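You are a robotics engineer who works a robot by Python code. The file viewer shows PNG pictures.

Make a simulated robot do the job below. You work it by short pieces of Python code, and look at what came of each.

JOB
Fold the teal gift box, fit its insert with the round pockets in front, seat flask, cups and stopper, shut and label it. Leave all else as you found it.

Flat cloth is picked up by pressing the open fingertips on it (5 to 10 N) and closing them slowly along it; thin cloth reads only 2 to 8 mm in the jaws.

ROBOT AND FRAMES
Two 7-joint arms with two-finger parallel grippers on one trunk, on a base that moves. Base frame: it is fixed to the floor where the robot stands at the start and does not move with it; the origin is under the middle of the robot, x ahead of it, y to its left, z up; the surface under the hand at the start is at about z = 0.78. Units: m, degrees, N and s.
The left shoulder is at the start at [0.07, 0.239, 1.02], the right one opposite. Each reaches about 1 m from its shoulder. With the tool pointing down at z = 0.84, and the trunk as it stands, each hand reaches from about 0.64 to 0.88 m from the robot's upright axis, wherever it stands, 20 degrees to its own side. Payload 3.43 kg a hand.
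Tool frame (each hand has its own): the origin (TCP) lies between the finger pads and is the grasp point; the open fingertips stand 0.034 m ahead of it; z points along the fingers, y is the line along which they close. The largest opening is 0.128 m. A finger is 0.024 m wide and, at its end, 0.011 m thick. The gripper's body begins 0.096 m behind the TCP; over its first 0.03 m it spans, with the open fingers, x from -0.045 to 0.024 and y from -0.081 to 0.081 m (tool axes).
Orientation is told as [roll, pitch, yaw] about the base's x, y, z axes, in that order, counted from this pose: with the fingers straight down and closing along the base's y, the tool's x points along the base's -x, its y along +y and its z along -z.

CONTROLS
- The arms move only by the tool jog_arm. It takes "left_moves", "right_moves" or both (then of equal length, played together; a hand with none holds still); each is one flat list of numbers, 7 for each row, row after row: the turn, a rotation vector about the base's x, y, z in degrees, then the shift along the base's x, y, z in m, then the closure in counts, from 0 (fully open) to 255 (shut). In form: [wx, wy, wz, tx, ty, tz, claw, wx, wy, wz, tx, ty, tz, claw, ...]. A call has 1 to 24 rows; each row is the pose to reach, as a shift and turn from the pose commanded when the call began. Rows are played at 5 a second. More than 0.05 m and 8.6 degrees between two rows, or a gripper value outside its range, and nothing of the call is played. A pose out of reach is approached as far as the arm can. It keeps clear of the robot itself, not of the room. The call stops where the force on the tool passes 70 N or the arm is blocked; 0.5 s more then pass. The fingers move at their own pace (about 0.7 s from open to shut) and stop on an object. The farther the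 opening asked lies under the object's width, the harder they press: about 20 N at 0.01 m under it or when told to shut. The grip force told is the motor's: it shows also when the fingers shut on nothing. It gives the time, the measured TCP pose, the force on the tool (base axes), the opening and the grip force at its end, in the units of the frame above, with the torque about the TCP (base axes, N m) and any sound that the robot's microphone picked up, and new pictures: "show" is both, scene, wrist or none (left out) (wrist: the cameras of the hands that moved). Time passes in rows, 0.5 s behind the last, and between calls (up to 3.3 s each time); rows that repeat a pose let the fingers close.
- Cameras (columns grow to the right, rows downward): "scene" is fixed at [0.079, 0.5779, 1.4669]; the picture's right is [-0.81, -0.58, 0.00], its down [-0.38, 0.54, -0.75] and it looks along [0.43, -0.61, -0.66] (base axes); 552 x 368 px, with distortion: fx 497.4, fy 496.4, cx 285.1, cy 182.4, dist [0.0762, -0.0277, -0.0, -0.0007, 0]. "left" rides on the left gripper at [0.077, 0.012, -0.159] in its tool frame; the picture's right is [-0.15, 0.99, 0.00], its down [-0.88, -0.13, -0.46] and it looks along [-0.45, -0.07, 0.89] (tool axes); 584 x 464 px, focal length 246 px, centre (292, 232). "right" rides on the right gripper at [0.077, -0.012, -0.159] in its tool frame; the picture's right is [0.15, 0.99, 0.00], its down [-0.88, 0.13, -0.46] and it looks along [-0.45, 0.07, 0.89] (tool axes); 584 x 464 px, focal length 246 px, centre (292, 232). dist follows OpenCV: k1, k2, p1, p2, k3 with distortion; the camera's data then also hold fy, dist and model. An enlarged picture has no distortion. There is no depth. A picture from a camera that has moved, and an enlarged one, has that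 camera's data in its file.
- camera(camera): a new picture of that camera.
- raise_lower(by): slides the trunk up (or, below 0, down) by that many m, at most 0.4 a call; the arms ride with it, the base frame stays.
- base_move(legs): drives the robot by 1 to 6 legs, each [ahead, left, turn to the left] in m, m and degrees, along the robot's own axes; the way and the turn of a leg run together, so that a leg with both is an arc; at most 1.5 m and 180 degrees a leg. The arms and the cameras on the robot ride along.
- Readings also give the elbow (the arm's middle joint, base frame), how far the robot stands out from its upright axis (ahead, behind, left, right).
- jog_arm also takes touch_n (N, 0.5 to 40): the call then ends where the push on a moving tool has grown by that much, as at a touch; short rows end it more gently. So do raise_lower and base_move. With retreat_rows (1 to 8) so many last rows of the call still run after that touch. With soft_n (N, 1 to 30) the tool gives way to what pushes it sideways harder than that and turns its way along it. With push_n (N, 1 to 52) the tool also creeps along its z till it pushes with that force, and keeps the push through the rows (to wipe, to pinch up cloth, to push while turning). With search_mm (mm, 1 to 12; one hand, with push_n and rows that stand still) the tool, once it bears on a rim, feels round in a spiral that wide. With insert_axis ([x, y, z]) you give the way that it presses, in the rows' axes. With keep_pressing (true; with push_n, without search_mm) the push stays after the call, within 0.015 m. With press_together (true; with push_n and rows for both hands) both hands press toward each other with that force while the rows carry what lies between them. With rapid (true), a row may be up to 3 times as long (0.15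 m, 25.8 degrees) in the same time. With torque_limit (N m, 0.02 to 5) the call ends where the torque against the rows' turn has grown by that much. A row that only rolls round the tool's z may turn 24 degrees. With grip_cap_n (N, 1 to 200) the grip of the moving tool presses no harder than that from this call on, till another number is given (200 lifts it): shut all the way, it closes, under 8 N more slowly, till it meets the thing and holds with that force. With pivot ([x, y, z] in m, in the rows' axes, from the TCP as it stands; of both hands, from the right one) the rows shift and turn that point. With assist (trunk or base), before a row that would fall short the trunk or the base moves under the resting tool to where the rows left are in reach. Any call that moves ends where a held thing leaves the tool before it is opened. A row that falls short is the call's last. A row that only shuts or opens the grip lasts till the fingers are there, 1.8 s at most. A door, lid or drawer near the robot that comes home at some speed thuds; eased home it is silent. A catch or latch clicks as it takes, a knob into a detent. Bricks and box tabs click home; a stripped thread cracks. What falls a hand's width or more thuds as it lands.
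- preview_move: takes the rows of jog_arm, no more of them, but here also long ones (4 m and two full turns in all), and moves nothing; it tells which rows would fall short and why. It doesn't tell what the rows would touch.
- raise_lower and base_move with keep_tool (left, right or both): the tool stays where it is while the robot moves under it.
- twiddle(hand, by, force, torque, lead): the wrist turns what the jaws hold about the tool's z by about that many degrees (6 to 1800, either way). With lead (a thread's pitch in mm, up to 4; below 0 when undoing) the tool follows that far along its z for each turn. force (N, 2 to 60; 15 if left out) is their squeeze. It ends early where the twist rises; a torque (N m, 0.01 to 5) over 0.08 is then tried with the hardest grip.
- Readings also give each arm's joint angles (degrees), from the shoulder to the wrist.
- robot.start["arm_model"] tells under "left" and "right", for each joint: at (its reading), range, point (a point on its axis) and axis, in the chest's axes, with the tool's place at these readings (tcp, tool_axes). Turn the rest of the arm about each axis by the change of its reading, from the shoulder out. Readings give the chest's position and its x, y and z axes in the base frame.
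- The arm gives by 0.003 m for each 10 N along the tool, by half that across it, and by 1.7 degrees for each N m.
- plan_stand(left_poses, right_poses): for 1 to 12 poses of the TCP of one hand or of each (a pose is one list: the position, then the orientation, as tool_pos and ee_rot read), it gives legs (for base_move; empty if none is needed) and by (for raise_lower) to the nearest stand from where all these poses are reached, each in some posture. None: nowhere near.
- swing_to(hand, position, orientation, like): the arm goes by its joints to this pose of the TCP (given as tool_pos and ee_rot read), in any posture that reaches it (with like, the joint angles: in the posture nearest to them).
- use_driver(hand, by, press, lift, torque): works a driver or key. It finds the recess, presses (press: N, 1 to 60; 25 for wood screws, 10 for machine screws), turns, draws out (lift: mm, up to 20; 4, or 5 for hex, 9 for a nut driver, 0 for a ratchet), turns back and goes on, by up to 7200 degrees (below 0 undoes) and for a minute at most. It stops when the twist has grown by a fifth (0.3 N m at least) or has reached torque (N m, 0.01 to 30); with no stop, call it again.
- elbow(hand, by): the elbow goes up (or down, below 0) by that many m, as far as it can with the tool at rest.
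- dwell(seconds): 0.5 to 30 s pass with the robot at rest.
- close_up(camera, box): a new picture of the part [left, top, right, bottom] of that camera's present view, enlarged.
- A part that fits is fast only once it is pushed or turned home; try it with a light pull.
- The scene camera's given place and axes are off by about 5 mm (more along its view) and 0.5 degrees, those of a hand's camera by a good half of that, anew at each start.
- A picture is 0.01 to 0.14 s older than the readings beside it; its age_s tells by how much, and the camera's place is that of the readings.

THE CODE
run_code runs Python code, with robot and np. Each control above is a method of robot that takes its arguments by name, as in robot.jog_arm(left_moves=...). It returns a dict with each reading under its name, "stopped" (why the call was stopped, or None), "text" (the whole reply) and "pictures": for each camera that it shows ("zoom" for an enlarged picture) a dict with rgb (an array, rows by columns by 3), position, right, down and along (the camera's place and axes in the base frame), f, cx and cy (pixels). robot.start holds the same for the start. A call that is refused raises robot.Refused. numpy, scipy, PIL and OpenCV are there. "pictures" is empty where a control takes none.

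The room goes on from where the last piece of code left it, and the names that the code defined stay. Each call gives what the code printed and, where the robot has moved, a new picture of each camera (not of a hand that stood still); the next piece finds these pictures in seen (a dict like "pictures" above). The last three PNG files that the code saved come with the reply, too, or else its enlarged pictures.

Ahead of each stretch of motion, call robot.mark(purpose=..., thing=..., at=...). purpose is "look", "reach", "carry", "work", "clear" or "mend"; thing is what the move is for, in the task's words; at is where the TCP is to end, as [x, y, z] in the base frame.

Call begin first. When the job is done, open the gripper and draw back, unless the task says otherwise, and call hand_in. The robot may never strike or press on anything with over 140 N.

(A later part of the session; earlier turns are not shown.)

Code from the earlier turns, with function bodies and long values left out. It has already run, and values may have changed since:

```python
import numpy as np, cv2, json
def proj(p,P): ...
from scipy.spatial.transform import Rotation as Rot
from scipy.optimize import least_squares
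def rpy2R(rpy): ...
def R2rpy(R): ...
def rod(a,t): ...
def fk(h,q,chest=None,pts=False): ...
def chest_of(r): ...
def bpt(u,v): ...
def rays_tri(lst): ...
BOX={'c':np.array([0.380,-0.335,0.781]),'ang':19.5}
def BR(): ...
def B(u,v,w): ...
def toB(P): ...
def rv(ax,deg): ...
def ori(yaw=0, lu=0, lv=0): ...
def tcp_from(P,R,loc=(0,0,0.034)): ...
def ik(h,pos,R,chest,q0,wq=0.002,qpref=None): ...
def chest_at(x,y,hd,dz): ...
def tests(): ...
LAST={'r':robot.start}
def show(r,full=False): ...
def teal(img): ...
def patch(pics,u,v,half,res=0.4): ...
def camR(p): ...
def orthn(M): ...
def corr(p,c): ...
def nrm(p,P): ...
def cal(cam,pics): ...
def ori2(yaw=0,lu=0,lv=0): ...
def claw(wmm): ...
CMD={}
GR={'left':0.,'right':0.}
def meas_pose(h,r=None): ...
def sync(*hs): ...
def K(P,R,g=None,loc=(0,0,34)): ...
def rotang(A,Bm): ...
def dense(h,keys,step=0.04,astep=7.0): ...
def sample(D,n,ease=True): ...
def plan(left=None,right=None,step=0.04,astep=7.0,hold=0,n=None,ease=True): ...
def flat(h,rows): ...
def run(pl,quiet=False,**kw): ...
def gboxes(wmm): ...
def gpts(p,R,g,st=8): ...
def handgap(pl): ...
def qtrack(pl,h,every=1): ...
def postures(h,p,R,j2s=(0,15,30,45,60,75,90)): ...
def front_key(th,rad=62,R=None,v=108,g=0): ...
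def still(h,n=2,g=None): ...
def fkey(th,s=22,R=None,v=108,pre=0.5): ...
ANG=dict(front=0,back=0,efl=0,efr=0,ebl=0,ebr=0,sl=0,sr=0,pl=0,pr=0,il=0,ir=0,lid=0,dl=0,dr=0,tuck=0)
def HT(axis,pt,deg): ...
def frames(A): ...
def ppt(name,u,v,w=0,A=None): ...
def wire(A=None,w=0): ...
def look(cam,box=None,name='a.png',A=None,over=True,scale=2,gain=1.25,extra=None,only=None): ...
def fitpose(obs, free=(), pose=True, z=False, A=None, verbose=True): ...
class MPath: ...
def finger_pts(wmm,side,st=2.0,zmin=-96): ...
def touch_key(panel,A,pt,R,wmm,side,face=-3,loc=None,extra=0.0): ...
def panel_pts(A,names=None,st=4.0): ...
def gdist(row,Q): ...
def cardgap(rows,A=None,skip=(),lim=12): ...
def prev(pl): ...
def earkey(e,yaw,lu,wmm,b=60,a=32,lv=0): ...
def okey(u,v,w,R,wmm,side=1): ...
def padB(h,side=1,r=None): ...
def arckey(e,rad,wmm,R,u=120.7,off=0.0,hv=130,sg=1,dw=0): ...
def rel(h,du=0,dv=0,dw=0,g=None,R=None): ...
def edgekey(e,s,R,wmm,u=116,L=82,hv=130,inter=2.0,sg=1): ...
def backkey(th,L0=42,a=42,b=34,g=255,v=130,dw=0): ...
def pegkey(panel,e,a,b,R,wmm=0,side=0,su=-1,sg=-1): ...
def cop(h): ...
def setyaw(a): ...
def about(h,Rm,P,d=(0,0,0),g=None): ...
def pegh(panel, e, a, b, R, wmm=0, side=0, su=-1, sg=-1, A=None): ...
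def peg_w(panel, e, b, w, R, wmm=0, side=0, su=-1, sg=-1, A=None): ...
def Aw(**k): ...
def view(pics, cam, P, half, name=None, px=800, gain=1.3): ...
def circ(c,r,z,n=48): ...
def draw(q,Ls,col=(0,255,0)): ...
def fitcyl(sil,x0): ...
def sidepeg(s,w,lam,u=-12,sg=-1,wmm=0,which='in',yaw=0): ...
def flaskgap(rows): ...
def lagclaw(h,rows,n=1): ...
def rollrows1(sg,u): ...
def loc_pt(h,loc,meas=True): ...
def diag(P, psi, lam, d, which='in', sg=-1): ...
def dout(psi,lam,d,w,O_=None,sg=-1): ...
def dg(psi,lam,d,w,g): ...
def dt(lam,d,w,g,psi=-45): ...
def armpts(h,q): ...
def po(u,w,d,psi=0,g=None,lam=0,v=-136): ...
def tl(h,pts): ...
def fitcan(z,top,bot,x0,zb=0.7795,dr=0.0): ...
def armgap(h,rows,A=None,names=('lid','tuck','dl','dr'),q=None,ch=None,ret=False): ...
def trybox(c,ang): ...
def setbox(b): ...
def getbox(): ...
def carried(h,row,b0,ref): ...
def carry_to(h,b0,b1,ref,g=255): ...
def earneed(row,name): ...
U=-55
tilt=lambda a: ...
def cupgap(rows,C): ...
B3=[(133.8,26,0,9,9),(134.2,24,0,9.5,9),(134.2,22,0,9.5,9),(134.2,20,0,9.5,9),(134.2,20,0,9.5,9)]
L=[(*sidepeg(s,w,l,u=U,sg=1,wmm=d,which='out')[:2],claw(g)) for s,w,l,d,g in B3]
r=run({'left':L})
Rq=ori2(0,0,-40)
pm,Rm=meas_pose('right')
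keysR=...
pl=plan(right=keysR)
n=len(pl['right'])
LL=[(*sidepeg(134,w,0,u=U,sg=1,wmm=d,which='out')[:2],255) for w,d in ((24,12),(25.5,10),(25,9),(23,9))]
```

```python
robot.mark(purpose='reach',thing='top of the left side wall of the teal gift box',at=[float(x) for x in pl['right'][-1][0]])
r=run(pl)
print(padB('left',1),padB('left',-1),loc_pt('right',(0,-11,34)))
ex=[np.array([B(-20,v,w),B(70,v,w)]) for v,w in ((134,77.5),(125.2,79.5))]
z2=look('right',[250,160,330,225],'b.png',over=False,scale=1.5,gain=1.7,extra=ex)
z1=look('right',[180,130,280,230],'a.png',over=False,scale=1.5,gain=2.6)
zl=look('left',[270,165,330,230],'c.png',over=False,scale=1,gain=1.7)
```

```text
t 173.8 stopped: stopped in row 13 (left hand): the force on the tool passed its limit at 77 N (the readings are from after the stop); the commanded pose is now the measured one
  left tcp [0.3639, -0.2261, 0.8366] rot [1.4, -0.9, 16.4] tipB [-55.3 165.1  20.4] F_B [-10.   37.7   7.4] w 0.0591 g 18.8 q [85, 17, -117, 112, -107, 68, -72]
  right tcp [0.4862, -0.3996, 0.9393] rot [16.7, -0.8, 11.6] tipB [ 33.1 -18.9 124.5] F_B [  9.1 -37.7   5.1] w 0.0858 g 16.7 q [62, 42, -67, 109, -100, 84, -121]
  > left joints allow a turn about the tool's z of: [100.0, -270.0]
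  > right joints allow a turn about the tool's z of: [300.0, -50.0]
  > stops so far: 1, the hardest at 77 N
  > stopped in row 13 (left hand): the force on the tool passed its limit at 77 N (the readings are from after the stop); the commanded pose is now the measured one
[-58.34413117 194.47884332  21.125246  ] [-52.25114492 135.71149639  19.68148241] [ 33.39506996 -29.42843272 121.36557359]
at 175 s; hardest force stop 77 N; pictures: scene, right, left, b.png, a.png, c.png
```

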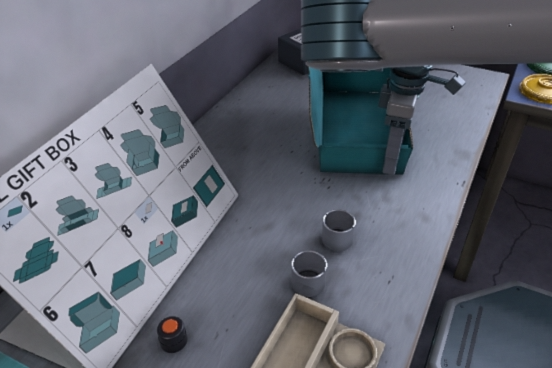

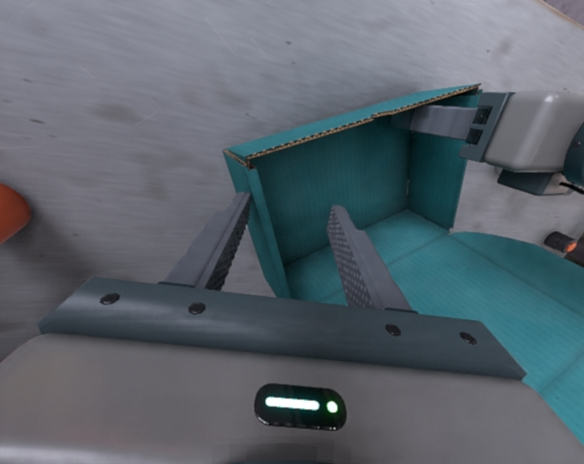

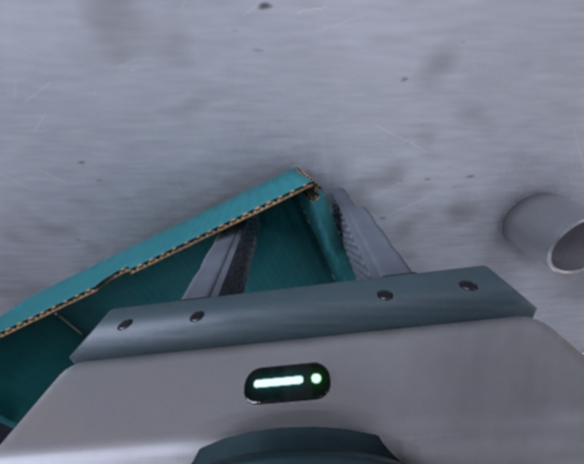

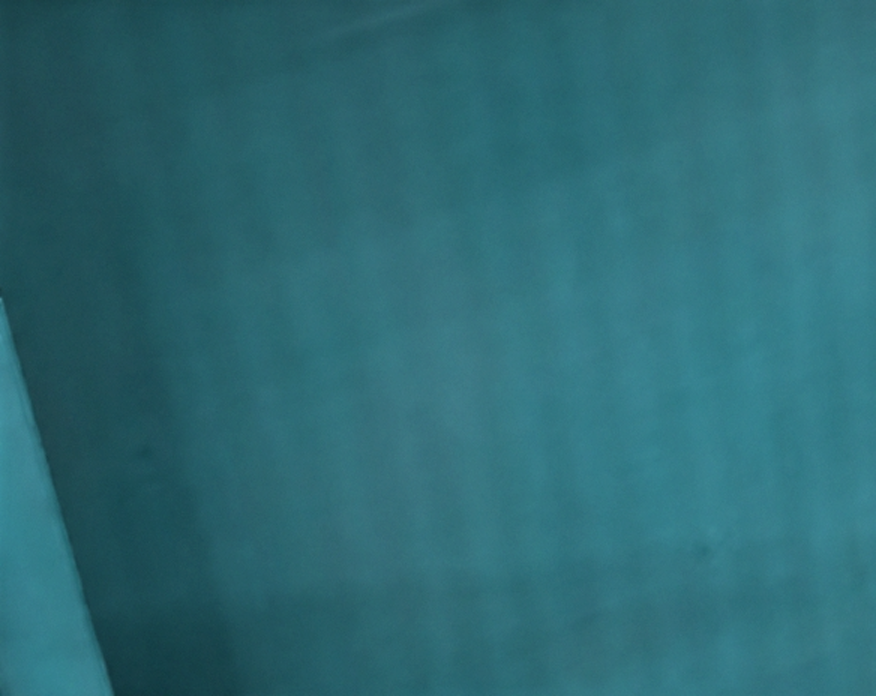

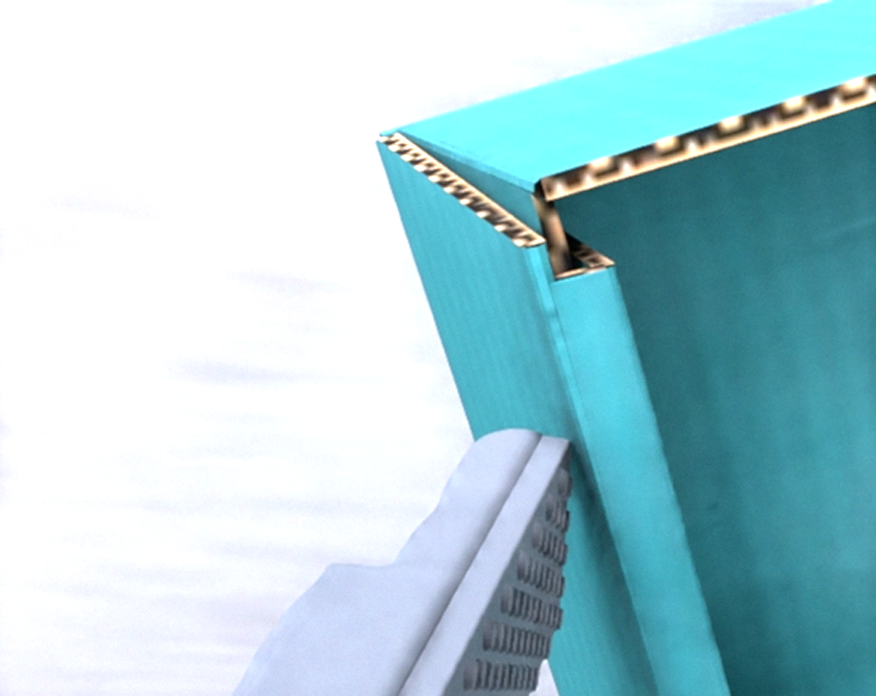

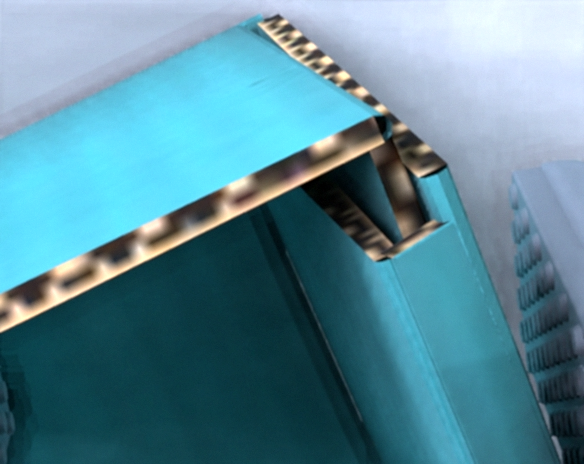

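```python
print(LAST['r']['text'])
zs=look('scene',[290,50,450,190],'a.png',over=False,scale=2,gain=1.6)
zr=look('right',[170,50,540,330],'b.png',over=False,scale=2,gain=1.6)
zl=look('left',[0,130,400,400],'c.png',over=False,scale=2,gain=1.6)
```

```text
time_s: 173.8
left_tool_pos: [0.3639, -0.2261, 0.8366]
left_ee_rot: [1.4, -0.9, 16.4]
left_wrist_force: [-16.7, 35.2, 7.4]
left_wrist_torque: [-0.6, -0.34, 0.59]
left_gripper_width: 0.0591
left_grasp_force: 18.8
left_joint angles: [84.8, 16.7, -116.7, 112.4, -107.2, 68.0, -71.5]
left_elbow: [0.3358, 0.0748, 1.2168]
right_tool_pos: [0.4862, -0.3996, 0.9393]
right_ee_rot: [16.7, -0.8, 11.6]
right_wrist_force: [15.8, -35.4, 5.1]
right_wrist_torque: [-1.69, -0.64, 0.7]
right_gripper_width: 0.0858
right_grasp_force: 16.7
right_joint angles: [62.1, 41.9, -67.4, 109.1, -100.5, 84.5, -121.3]
right_elbow: [0.348, -0.7699, 1.1236]
left joints allow a turn about the tool's z of: [100.0, -270.0]
right joints allow a turn about the tool's z of: [300.0, -50.0]
trunk travel left (down, up): [-0.751, 0.189]
robot x, y, heading: [-0.0994, -0.3325, 8.2]
stands out: [0.618, 0.299, 0.408, 0.584]
chest position: [-0.09, -0.3293, 1.2701]
chest axes: [[0.9888, 0.1492, -0.0034], [-0.1492, 0.9888, 0.0002], [0.0034, 0.0003, 1.0]]
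stops so far: 1, the hardest at 77 N
stopped in row 13 (left hand): the force on the tool passed its limit at 77 N (the readings are from after the stop); the commanded pose is now the measured one
at 178 s; pictures: a.png, b.png, c.png
```

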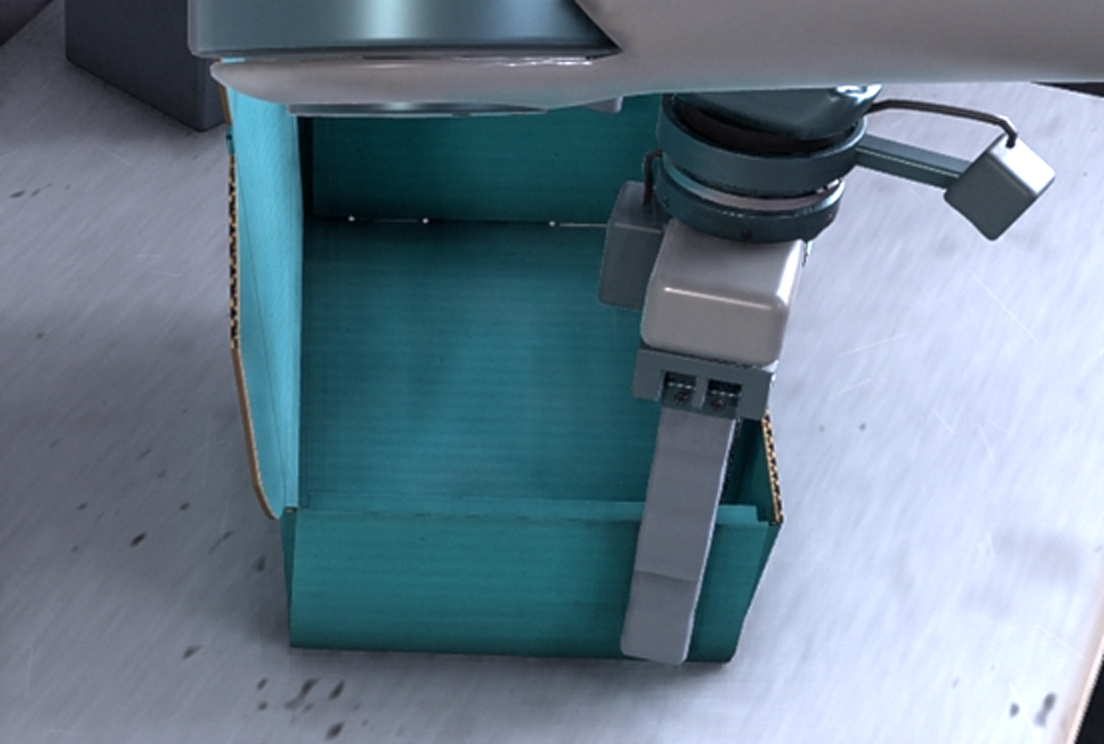

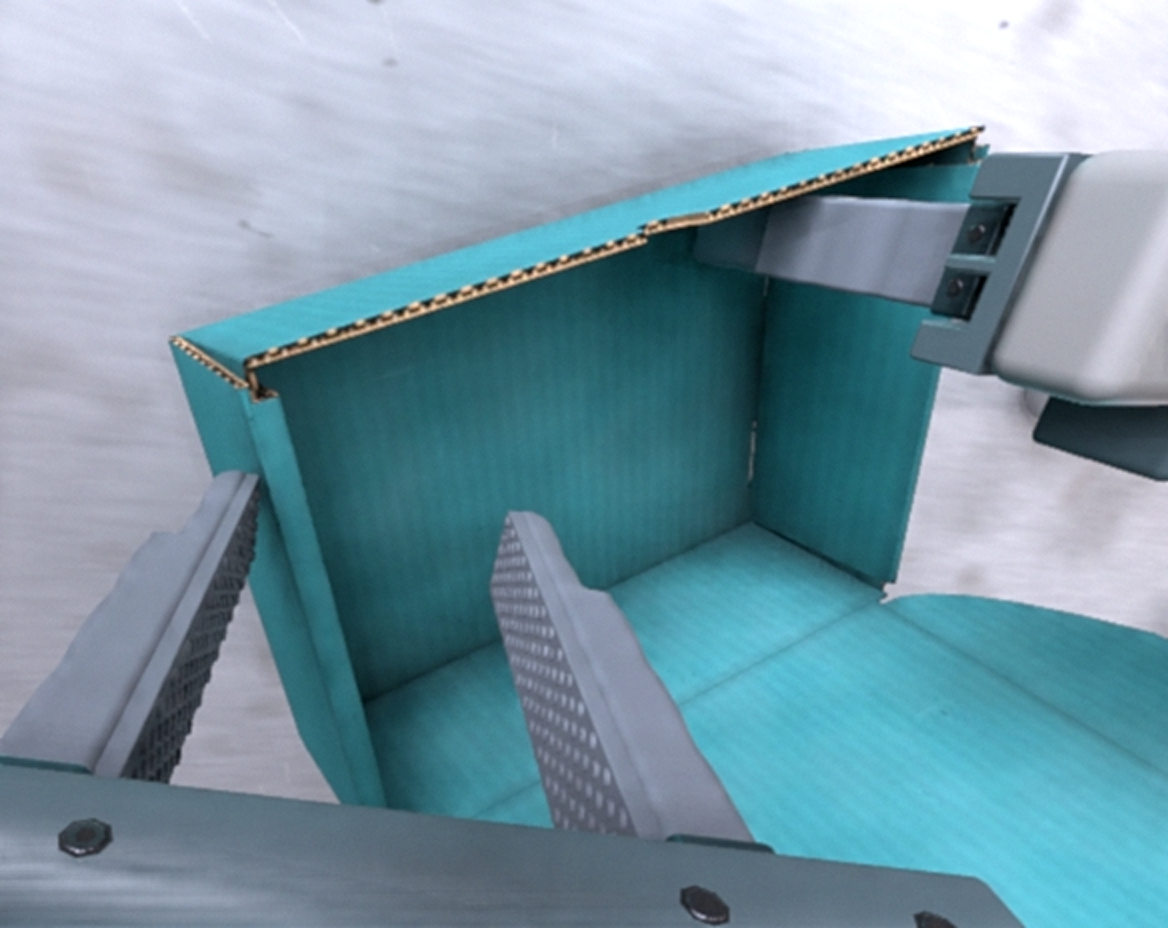

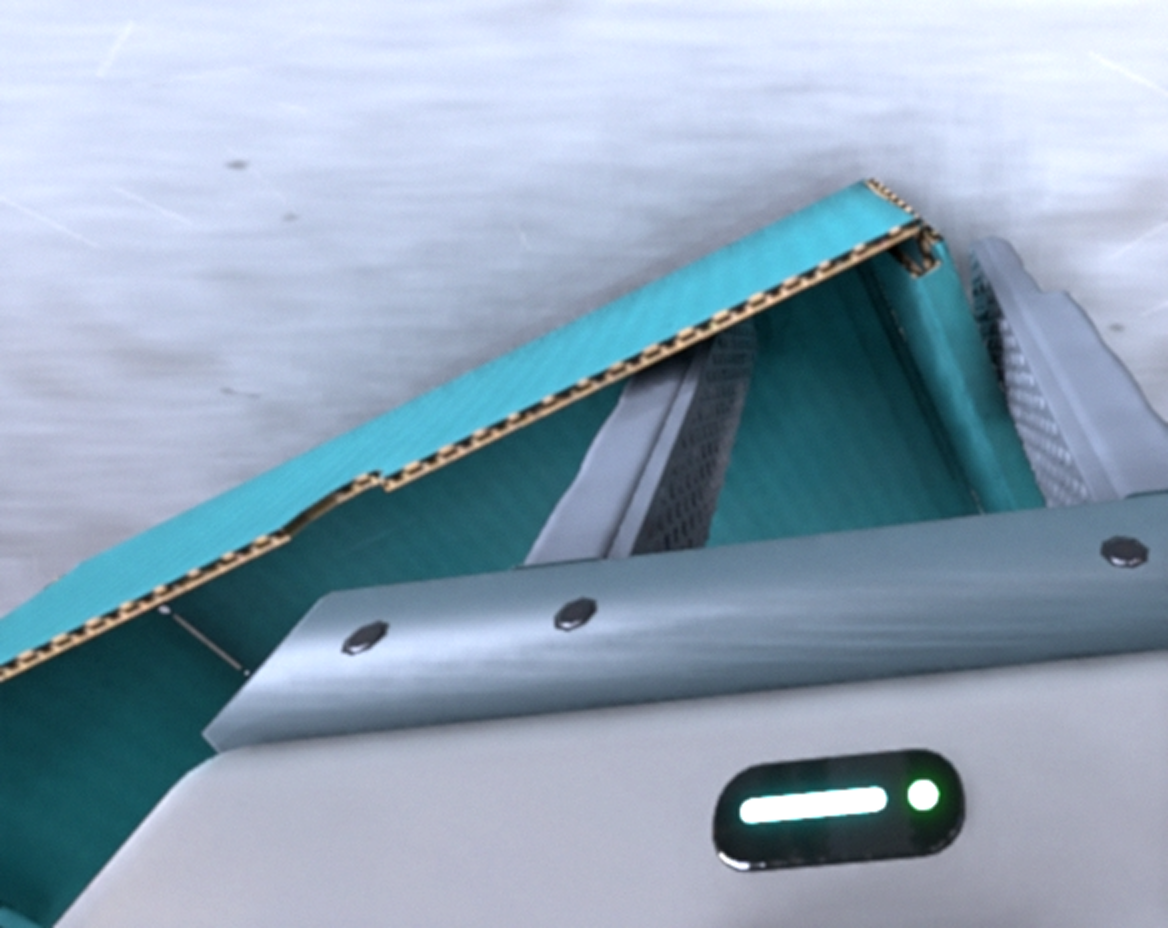

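```python
def fit6(obs,x0=None,free=()):
    A=dict(ANG)
    def f(x):
        for i,k in enumerate(free): A[k]=x[6+i]
        T=frames(A);Rm=Rot.from_euler('xyz',x[3:6],degrees=True).as_matrix();o=[]
        for ob in obs:
            p,px,py,k,u,v=ob[:6];w=ob[6] if len(ob)>6 else 0
            P=x[:3]/1000+Rm@(T[k]@np.array([u,v,w,1.]))[:3]/1000;uv,d=proj(p,P)
            o+=list((uv-np.array([px,py])/p.get('scale',1))*d/p['f']*1000)
        return np.array(o)
    x0=np.r_[BOX['c']*1000,0,0,BOX['ang'],[A[k] for k in free]] if x0 is None else x0
    r=least_squares(f,x0);print(r.x.round(1),r.fun.round(1));return r.x
obs=[(zs,291,648,'sl',88,133.3,-2.6),(zs,731,661,'sl',-88,133.3,-2.6),(zs,779,521,'front',-164.6,130,-1.3),(zs,313,221,'floor',82,-125),
(zr,175,340,'sr',-88,-133.3,-1.3),(zr,244,386,'sr',-88,-211.5,-1.3),(zr,250,364,'front',-164.6,-130,-1.3),(zr,982,129,'front',-164.6,130,-1.3),(zr,751,522,'floor',85,124),(zr,884,600,'lid',164.6,122),
(zl,872,181,'sl',-88,133.3,-1.3),(zl,920,226,'front',-164.6,130,-1.3),(zl,938,236,'sl',-88,211.5,-1.3)]
X6=fit6(obs,free=('front','back','sl'))
R6=Rot.from_euler('xyz',X6[3:6],degrees=True).as_matrix();c6=X6[:3]/1000
for q in ((-88,134.6,-2.7),(88,134.6,-2.7),(-88,-134.6,-2.7),(88,-134.6,-2.7)): print(q,(c6+R6@np.array(q)/1000).round(4))
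for h in ('left','right'):
    p,R=meas_pose(h);wd=LAST['r'][h+'_gripper_width']
    print(h,[((p+R@np.array([0,s*wd/2,0.034])-c6)@R6*1000).round(1) for s in (1,-1)]);print((R6.T@R).round(2))
```

```text
[ 4.754e+02 -2.899e+02  8.048e+02 -9.200e+00 -7.000e-01  3.190e+01
  8.600e+01  8.340e+01  9.130e+01] [-0.8 -0.4  1.2  1.2  0.6 -0.2 -3.2 -1.3 -0.7 -1.4 -0.8 -0.4 -0.4  0.5
  0.4 -0.4 -0.1  0.5 -0.9 -0.3 -0.  -1.8  1.5  0.2  0.4  0.8]
(-88, 134.6, -2.7) [ 0.3309 -0.2239  0.7796]
(88, 134.6, -2.7) [ 0.4803 -0.1308  0.7819]
(-88, -134.6, -2.7) [ 0.471  -0.4498  0.8225]
(88, -134.6, -2.7) [ 0.6204 -0.3567  0.8248]
left [array([-52.2, 140.6,  21.9]), array([-68. ,  84.6,  11.6])]
[[-0.96  0.27  0.01]
 [ 0.26  0.95  0.18]
 [ 0.04  0.17 -0.98]]
right [array([-29.4, -68.8, 105. ]), array([ -57.9, -141.1,   68.7])]
[[-0.94  0.33  0.1 ]
 [ 0.34  0.84  0.41]
 [ 0.05  0.42 -0.9 ]]
at 178 s; pictures: none, as the robot has not moved
```

```python
sync();GR['left']=255;GR['right']=255
ev=rv('w',31.9)@np.array([0,1.,0])
p0,Rr0=CMD['right']
rows=[(p0+np.array([0,0,-0.043*s])-ev*0.006*s,Rr0,255) for s in (0.0,0.15,0.4,0.65,0.88,1.0,1.0)]
robot.mark(purpose='mend',thing='teal gift box (set it flat again)',at=[float(x) for x in rows[-1][0]])
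r=run({'right':rows,'left':still('left',len(rows))['left']},grip_cap_n=9)
print(CMD['left'][0],CMD['right'][0])
zs=look('scene',[290,50,450,190],'a.png',over=False,scale=2,gain=1.6)
zr=look('right',[170,50,540,330],'b.png',over=False,scale=2,gain=1.6)
zl=look('left',[0,130,400,400],'c.png',over=False,scale=2,gain=1.6)
```

```text
t 180.1 stopped: None
  left tcp [0.3649, -0.2298, 0.8369] rot [1.6, -1.1, 15.9] tipB [-54.9 161.4  20.7] F_B [-3.2 20.2  6.4] w 0.08 g 10.5 q [85, 16, -116, 112, -107, 68, -72]
  right tcp [0.4887, -0.4004, 0.8971] rot [18.3, -0.2, 11.5] tipB [ 35.1 -19.2  82.6] F_B [  4.3 -21.1  12.2] w 0.0801 g 8.4 q [58, 42, -68, 106, -102, 80, -124]
  > left joints allow a turn about the tool's z of: [100.0, -270.0]
  > right joints allow a turn about the tool's z of: [310.0, -40.0]
  > stops so far: 1, the hardest at 77 N
[ 0.3639 -0.2261  0.8366] [ 0.48937063 -0.40469383  0.8963    ]
at 181 s; pictures: scene, right, left, a.png, b.png, c.png
```

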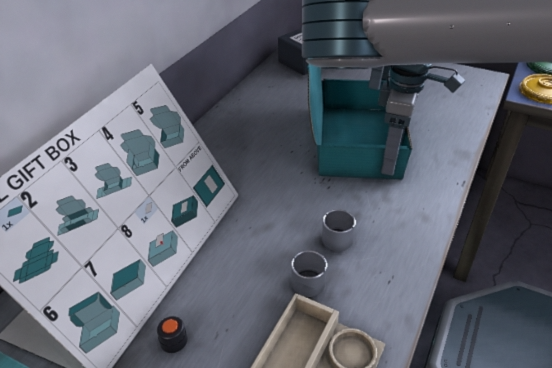

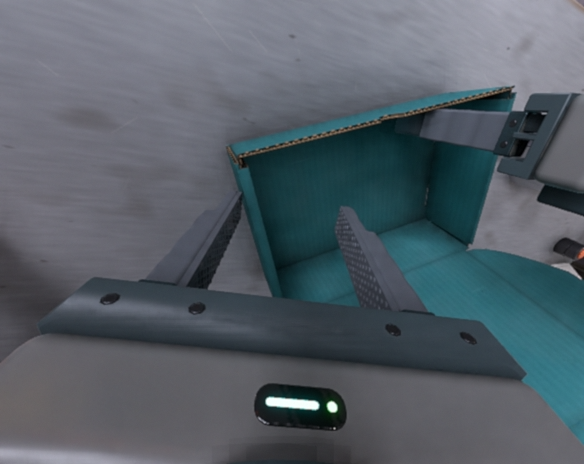

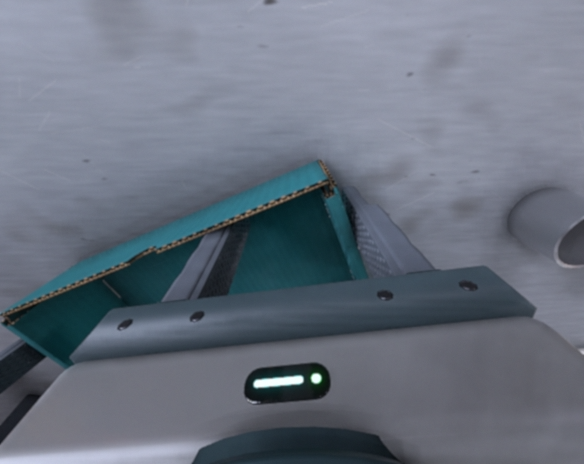

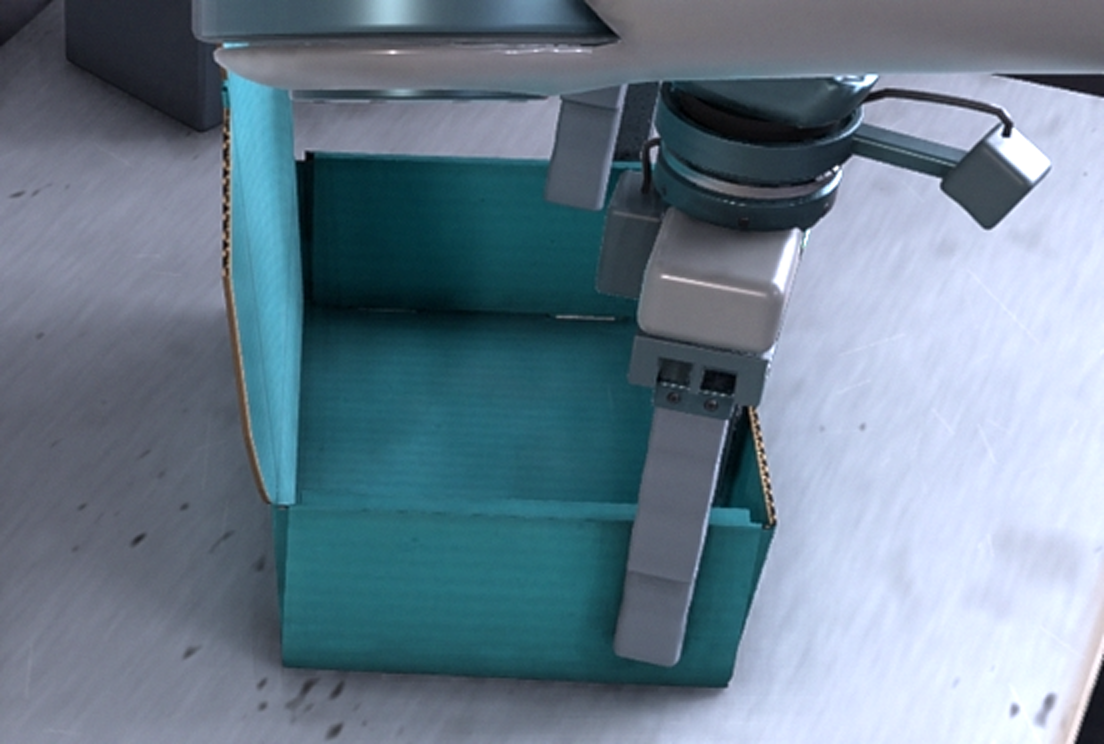

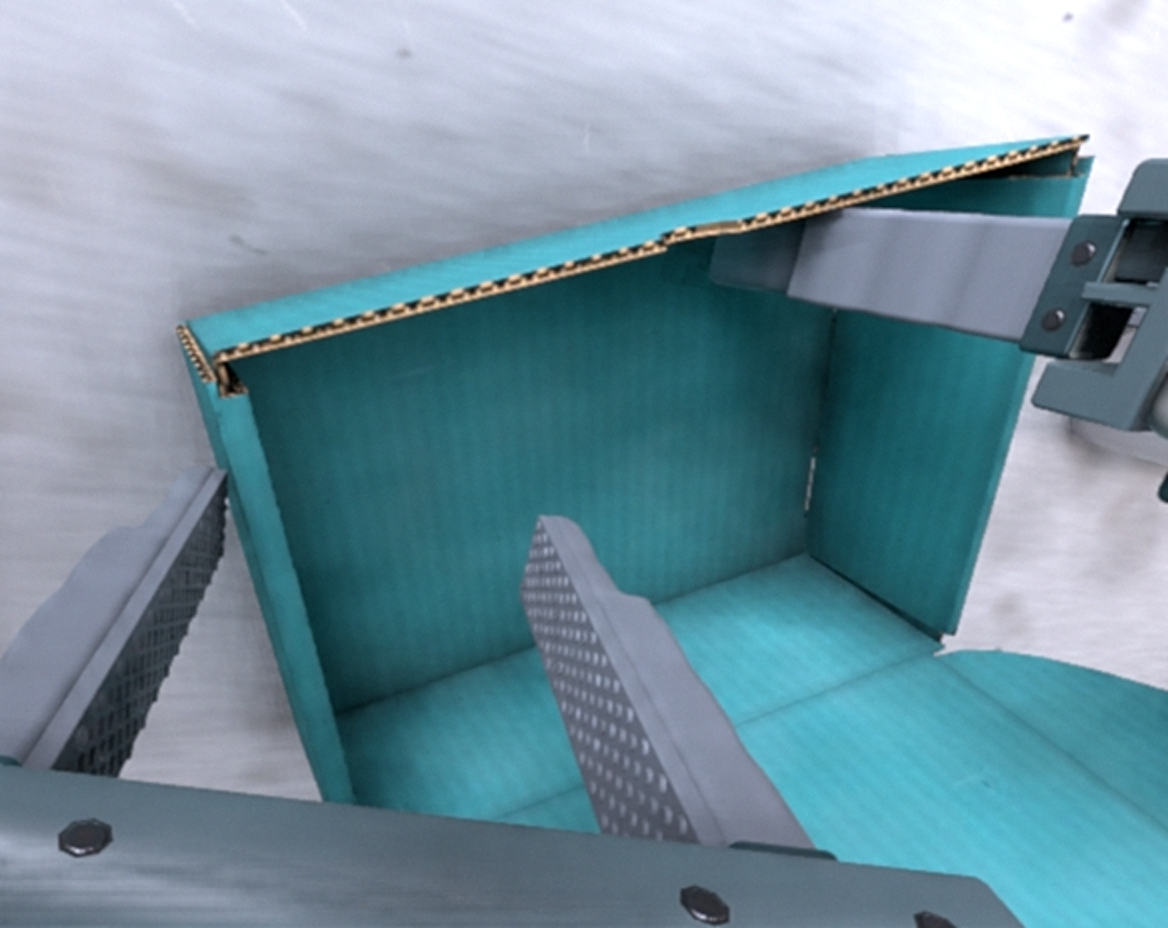

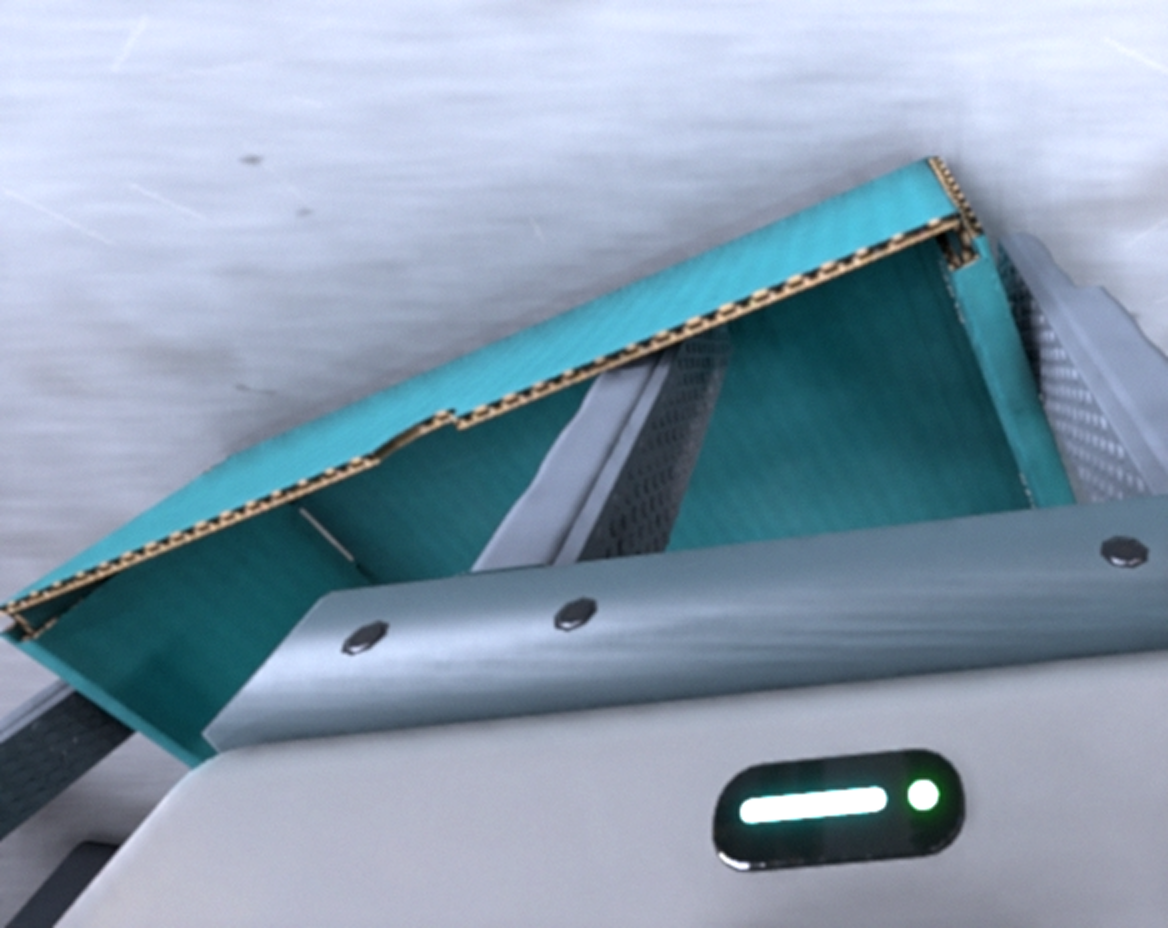

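```python
obs=[(zs,283,666,'sl',88,133.3,-2.6),(zs,728,686,'sl',-88,133.3,-2.6),(zs,771,524,'front',-164.6,130,-1.3),(zs,312,308,'floor',82,-125),
(zr,182,328,'sr',-88,-133.3,-1.3),(zr,210,378,'sr',-88,-211.5,-1.3),(zr,218,358,'front',-164.6,-130,-1.3),(zr,1086,137,'front',-164.6,130,-1.3),(zr,806,553,'floor',85,124),(zr,940,651,'lid',164.6,122),
(zl,935,158,'sl',-88,133.3,-1.3),(zl,957,218,'front',-164.6,130,-1.3),(zl,974,233,'sl',-88,211.5,-1.3),(zl,5,608,'front',-164.6,-130,-1.3)]
X6=fit6(obs,free=('front','back','sl'))
z1=look('right',[405,170,455,240],'a.png',over=False,scale=2,gain=2.2)
z2=look('left',[305,135,365,215],'b.png',over=False,scale=2,gain=1.9)
z3=look('scene',[310,135,350,160],'c.png',over=False,scale=1.5,gain=2.0)
```

```text
[ 4.691e+02 -2.802e+02  7.833e+02  5.000e-01 -1.100e+00  3.070e+01
  8.550e+01  8.420e+01  9.170e+01] [-0.  -1.3  1.9  1.1  2.8 -0.3 -1.9 -1.1 -0.5 -1.6 -0.4 -0.2 -0.5 -0.5
 -0.3 -0.8 -1.2  1.4 -1.1 -0.4  1.1 -0.7  1.7  0.5  0.4  1.   1.9  2.1]
at 185 s; pictures: a.png, b.png, c.png
```

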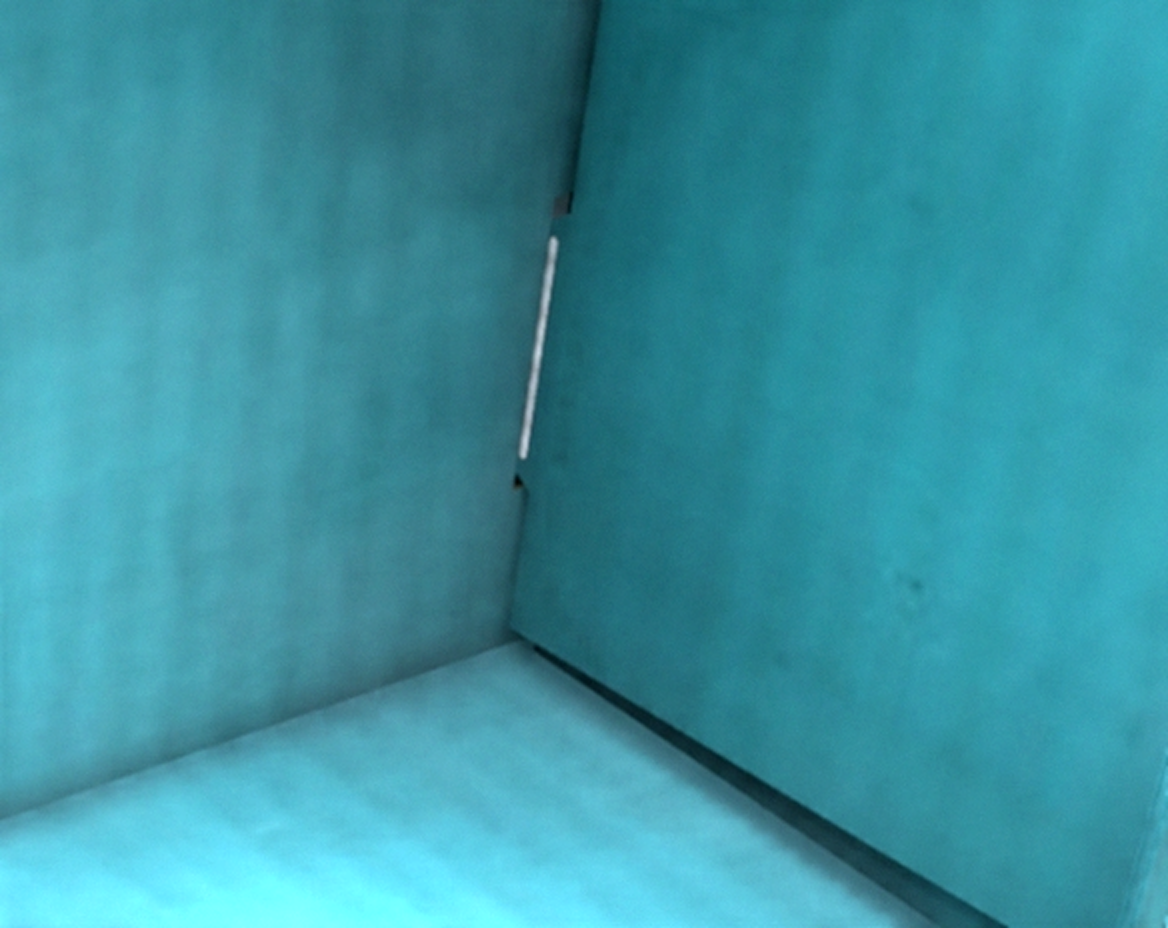

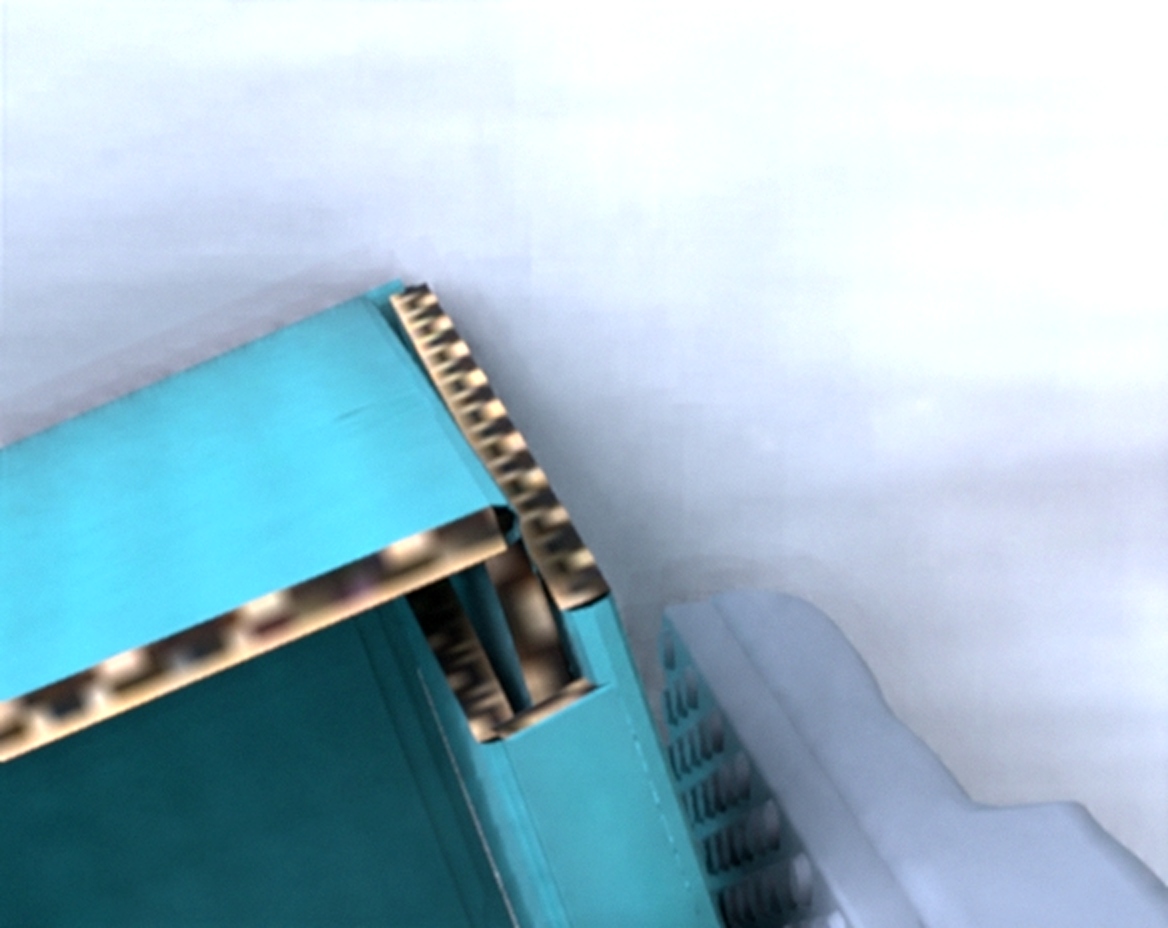

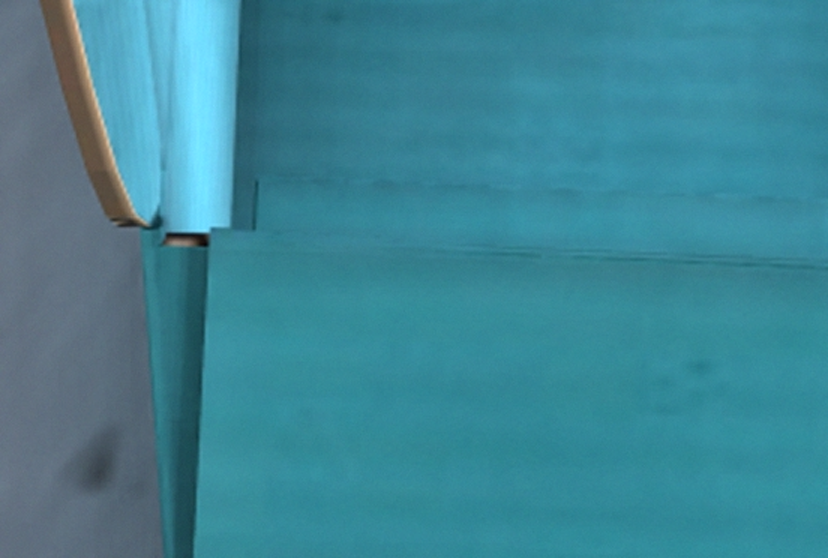

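```python
BOX['c']=np.array([0.4691,-0.2802,0.7822]);BOX['ang']=30.7;ANG.update(front=85.5,back=84.5)
print(padB('left',1),padB('left',-1),padB('right',1),padB('right',-1))
pl0,Rl0=CMD['left'];pr0,Rr0=CMD['right']
ev=BR()[:,1]
Lr=[(pl0+ev*dv,rv('w',a)@Rl0,claw(d)) for dv,a,d in ((0,0,86),(0.004,2,88),(0.009,7,84),(0.013,12,78),(0.015,14.5,74))]
Rr=[(pr0+np.array([0,0,dz])-ev*dv,Rr0,claw(d)) for dz,dv,d in ((0.001,0.002,96),(0.005,0.005,104),(0.018,0.005,104),(0.036,0.003,104),(0.046,0.0,104))]
print(handgap({'left':Lr,'right':Rr}))
robot.mark(purpose='mend',thing='teal gift box (let go of the right wall)',at=[float(x) for x in Rr[-1][0]])
r=run({'left':Lr,'right':Rr},grip_cap_n=200)
print('cmd-meas',[(toB(CMD[h][0])-toB(meas_pose(h)[0])).round(1) for h in ('left','right')],[round(rotang(CMD[h][1],meas_pose(h)[1]),1) for h in ('left','right')])
sync()
print(padB('left',1),padB('left',-1),padB('right',1),padB('right',-1))
zl=look('left',[130,110,430,330],'c.png',over=True,scale=2,gain=1.6,only=['sl','pl','front','floor'])
zs=look('scene',[290,50,450,190],'a.png',over=True,scale=1.5,gain=1.6,only=['sl','pl','front','floor','pr'])
```

```text
[-52.79881075 135.94963329  21.83617916] [-73.18504458  58.62296419  19.60285971] [-28.43331406 -67.39215474  95.19505167] [ -53.36037804 -139.23988723   70.04440918]
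[67, 70, 78, 80, 79]
t 186.7 stopped: None
  left tcp [0.3597, -0.2241, 0.8355] rot [1.4, -0.6, 29.3] tipB [-65.1 104.9  19.3] F_B [-0.2  0.4 -0.2] w 0.0747 g 0.0 q [84, 18, -115, 113, -107, 70, -59]
  right tcp [0.4824, -0.3924, 0.9373] rot [21.1, 0.2, 11.2] tipB [-41.9 -91.7 123.4] F_B [-0.5  0.3 -0.5] w 0.1036 g 0.1 q [60, 42, -66, 109, -98, 82, -122]
  > left joints allow a turn about the tool's z of: [120.0, -250.0]
  > right joints allow a turn about the tool's z of: [300.0, -50.0]
  > stops so far: 1, the hardest at 77 N
cmd-meas [array([ 2.6, 11.1,  1.1]), array([ -0.3, -14.1,   5. ])] [np.float64(1.6), np.float64(4.5)]
[-64.14754066 142.24079558  20.22450485] [-65.95297339  67.5849194   18.39952121] [-25.67225313 -46.15755507 142.02749412] [ -58.05873559 -137.22415571  104.73205202]
at 187 s; pictures: scene, right, left, c.png, a.png
```

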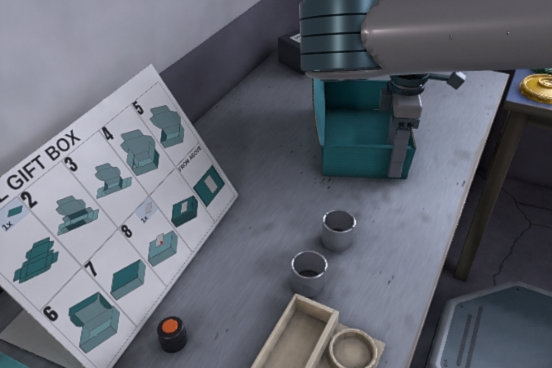

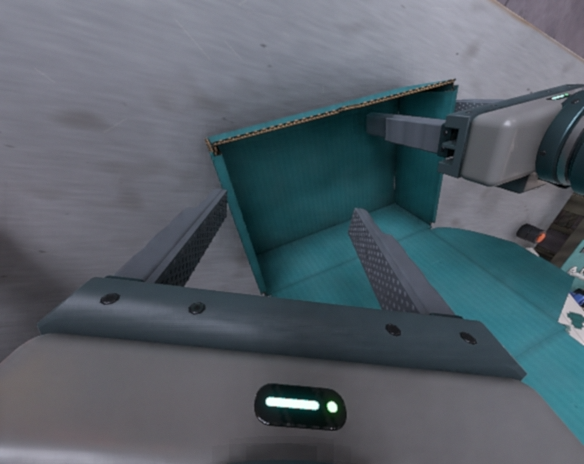

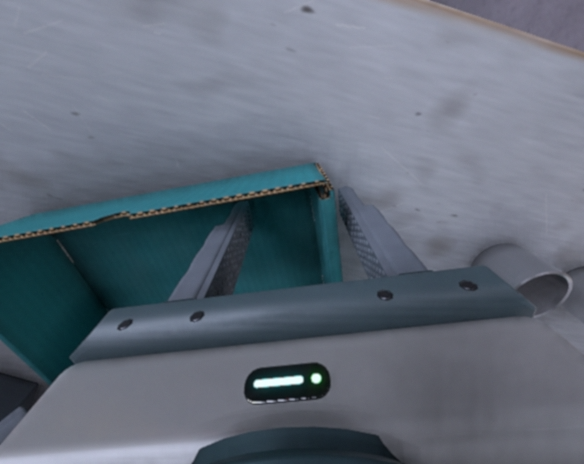

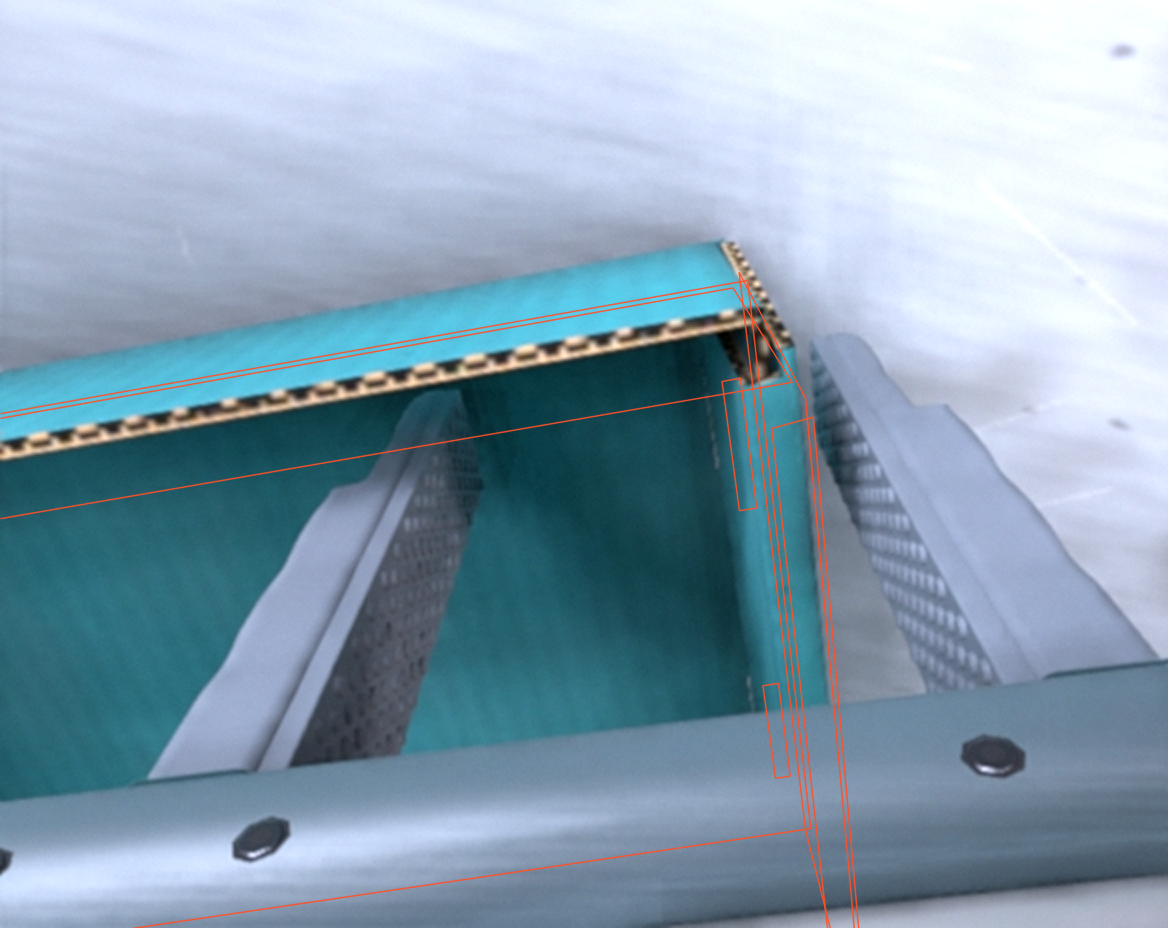

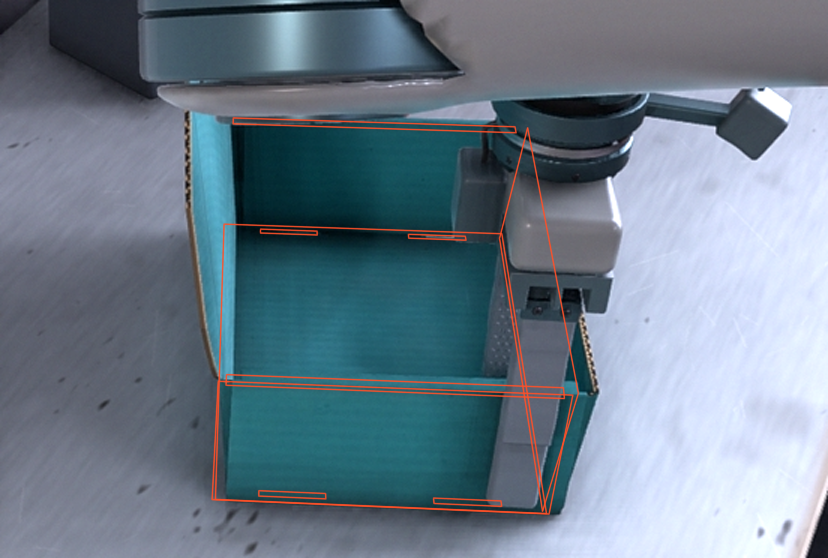

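```python
zr=look('right',[170,50,540,330],'b.png',over=False,scale=2,gain=1.6)
obs=[(zl,729,243,'sl',-88,133.3,-1.3),(zl,757,316,'front',-164.6,130,-1.3),(zl,786,343,'sl',-88,211.5,-1.3),(zs,228,499,'sl',88,133.3,-2.6),(zs,560,514,'sl',-88,133.3,-2.6),(zs,595,392,'front',-164.6,130,-1.3),(zs,244,226,'floor',82,-125)]
fitpose(obs,free=('front','sl'))
zr=look('right',[170,50,540,330],'b.png',over=True,scale=2,gain=1.6)
print(padB('left',1),padB('left',-1),padB('right',1),padB('right',-1))
```

```text
box [ 0.4642 -0.2876  0.7822] 30.46 {'front': np.float64(84.6), 'sl': np.float64(89.8)} res mm [-0.8 -0.4  0.8  1.1  0.3  1.8 -0.9 -0.4  1.7 -0.3  1.3 -1.   0.3  1.5]
[-56.77502376 145.88469649  20.22450485] [-58.26408215  71.22183999  18.39952121] [-17.50173393 -42.34892161 142.02749412] [ -49.50202619 -133.55194401  104.73205202]
at 187 s; pictures: b.png
```

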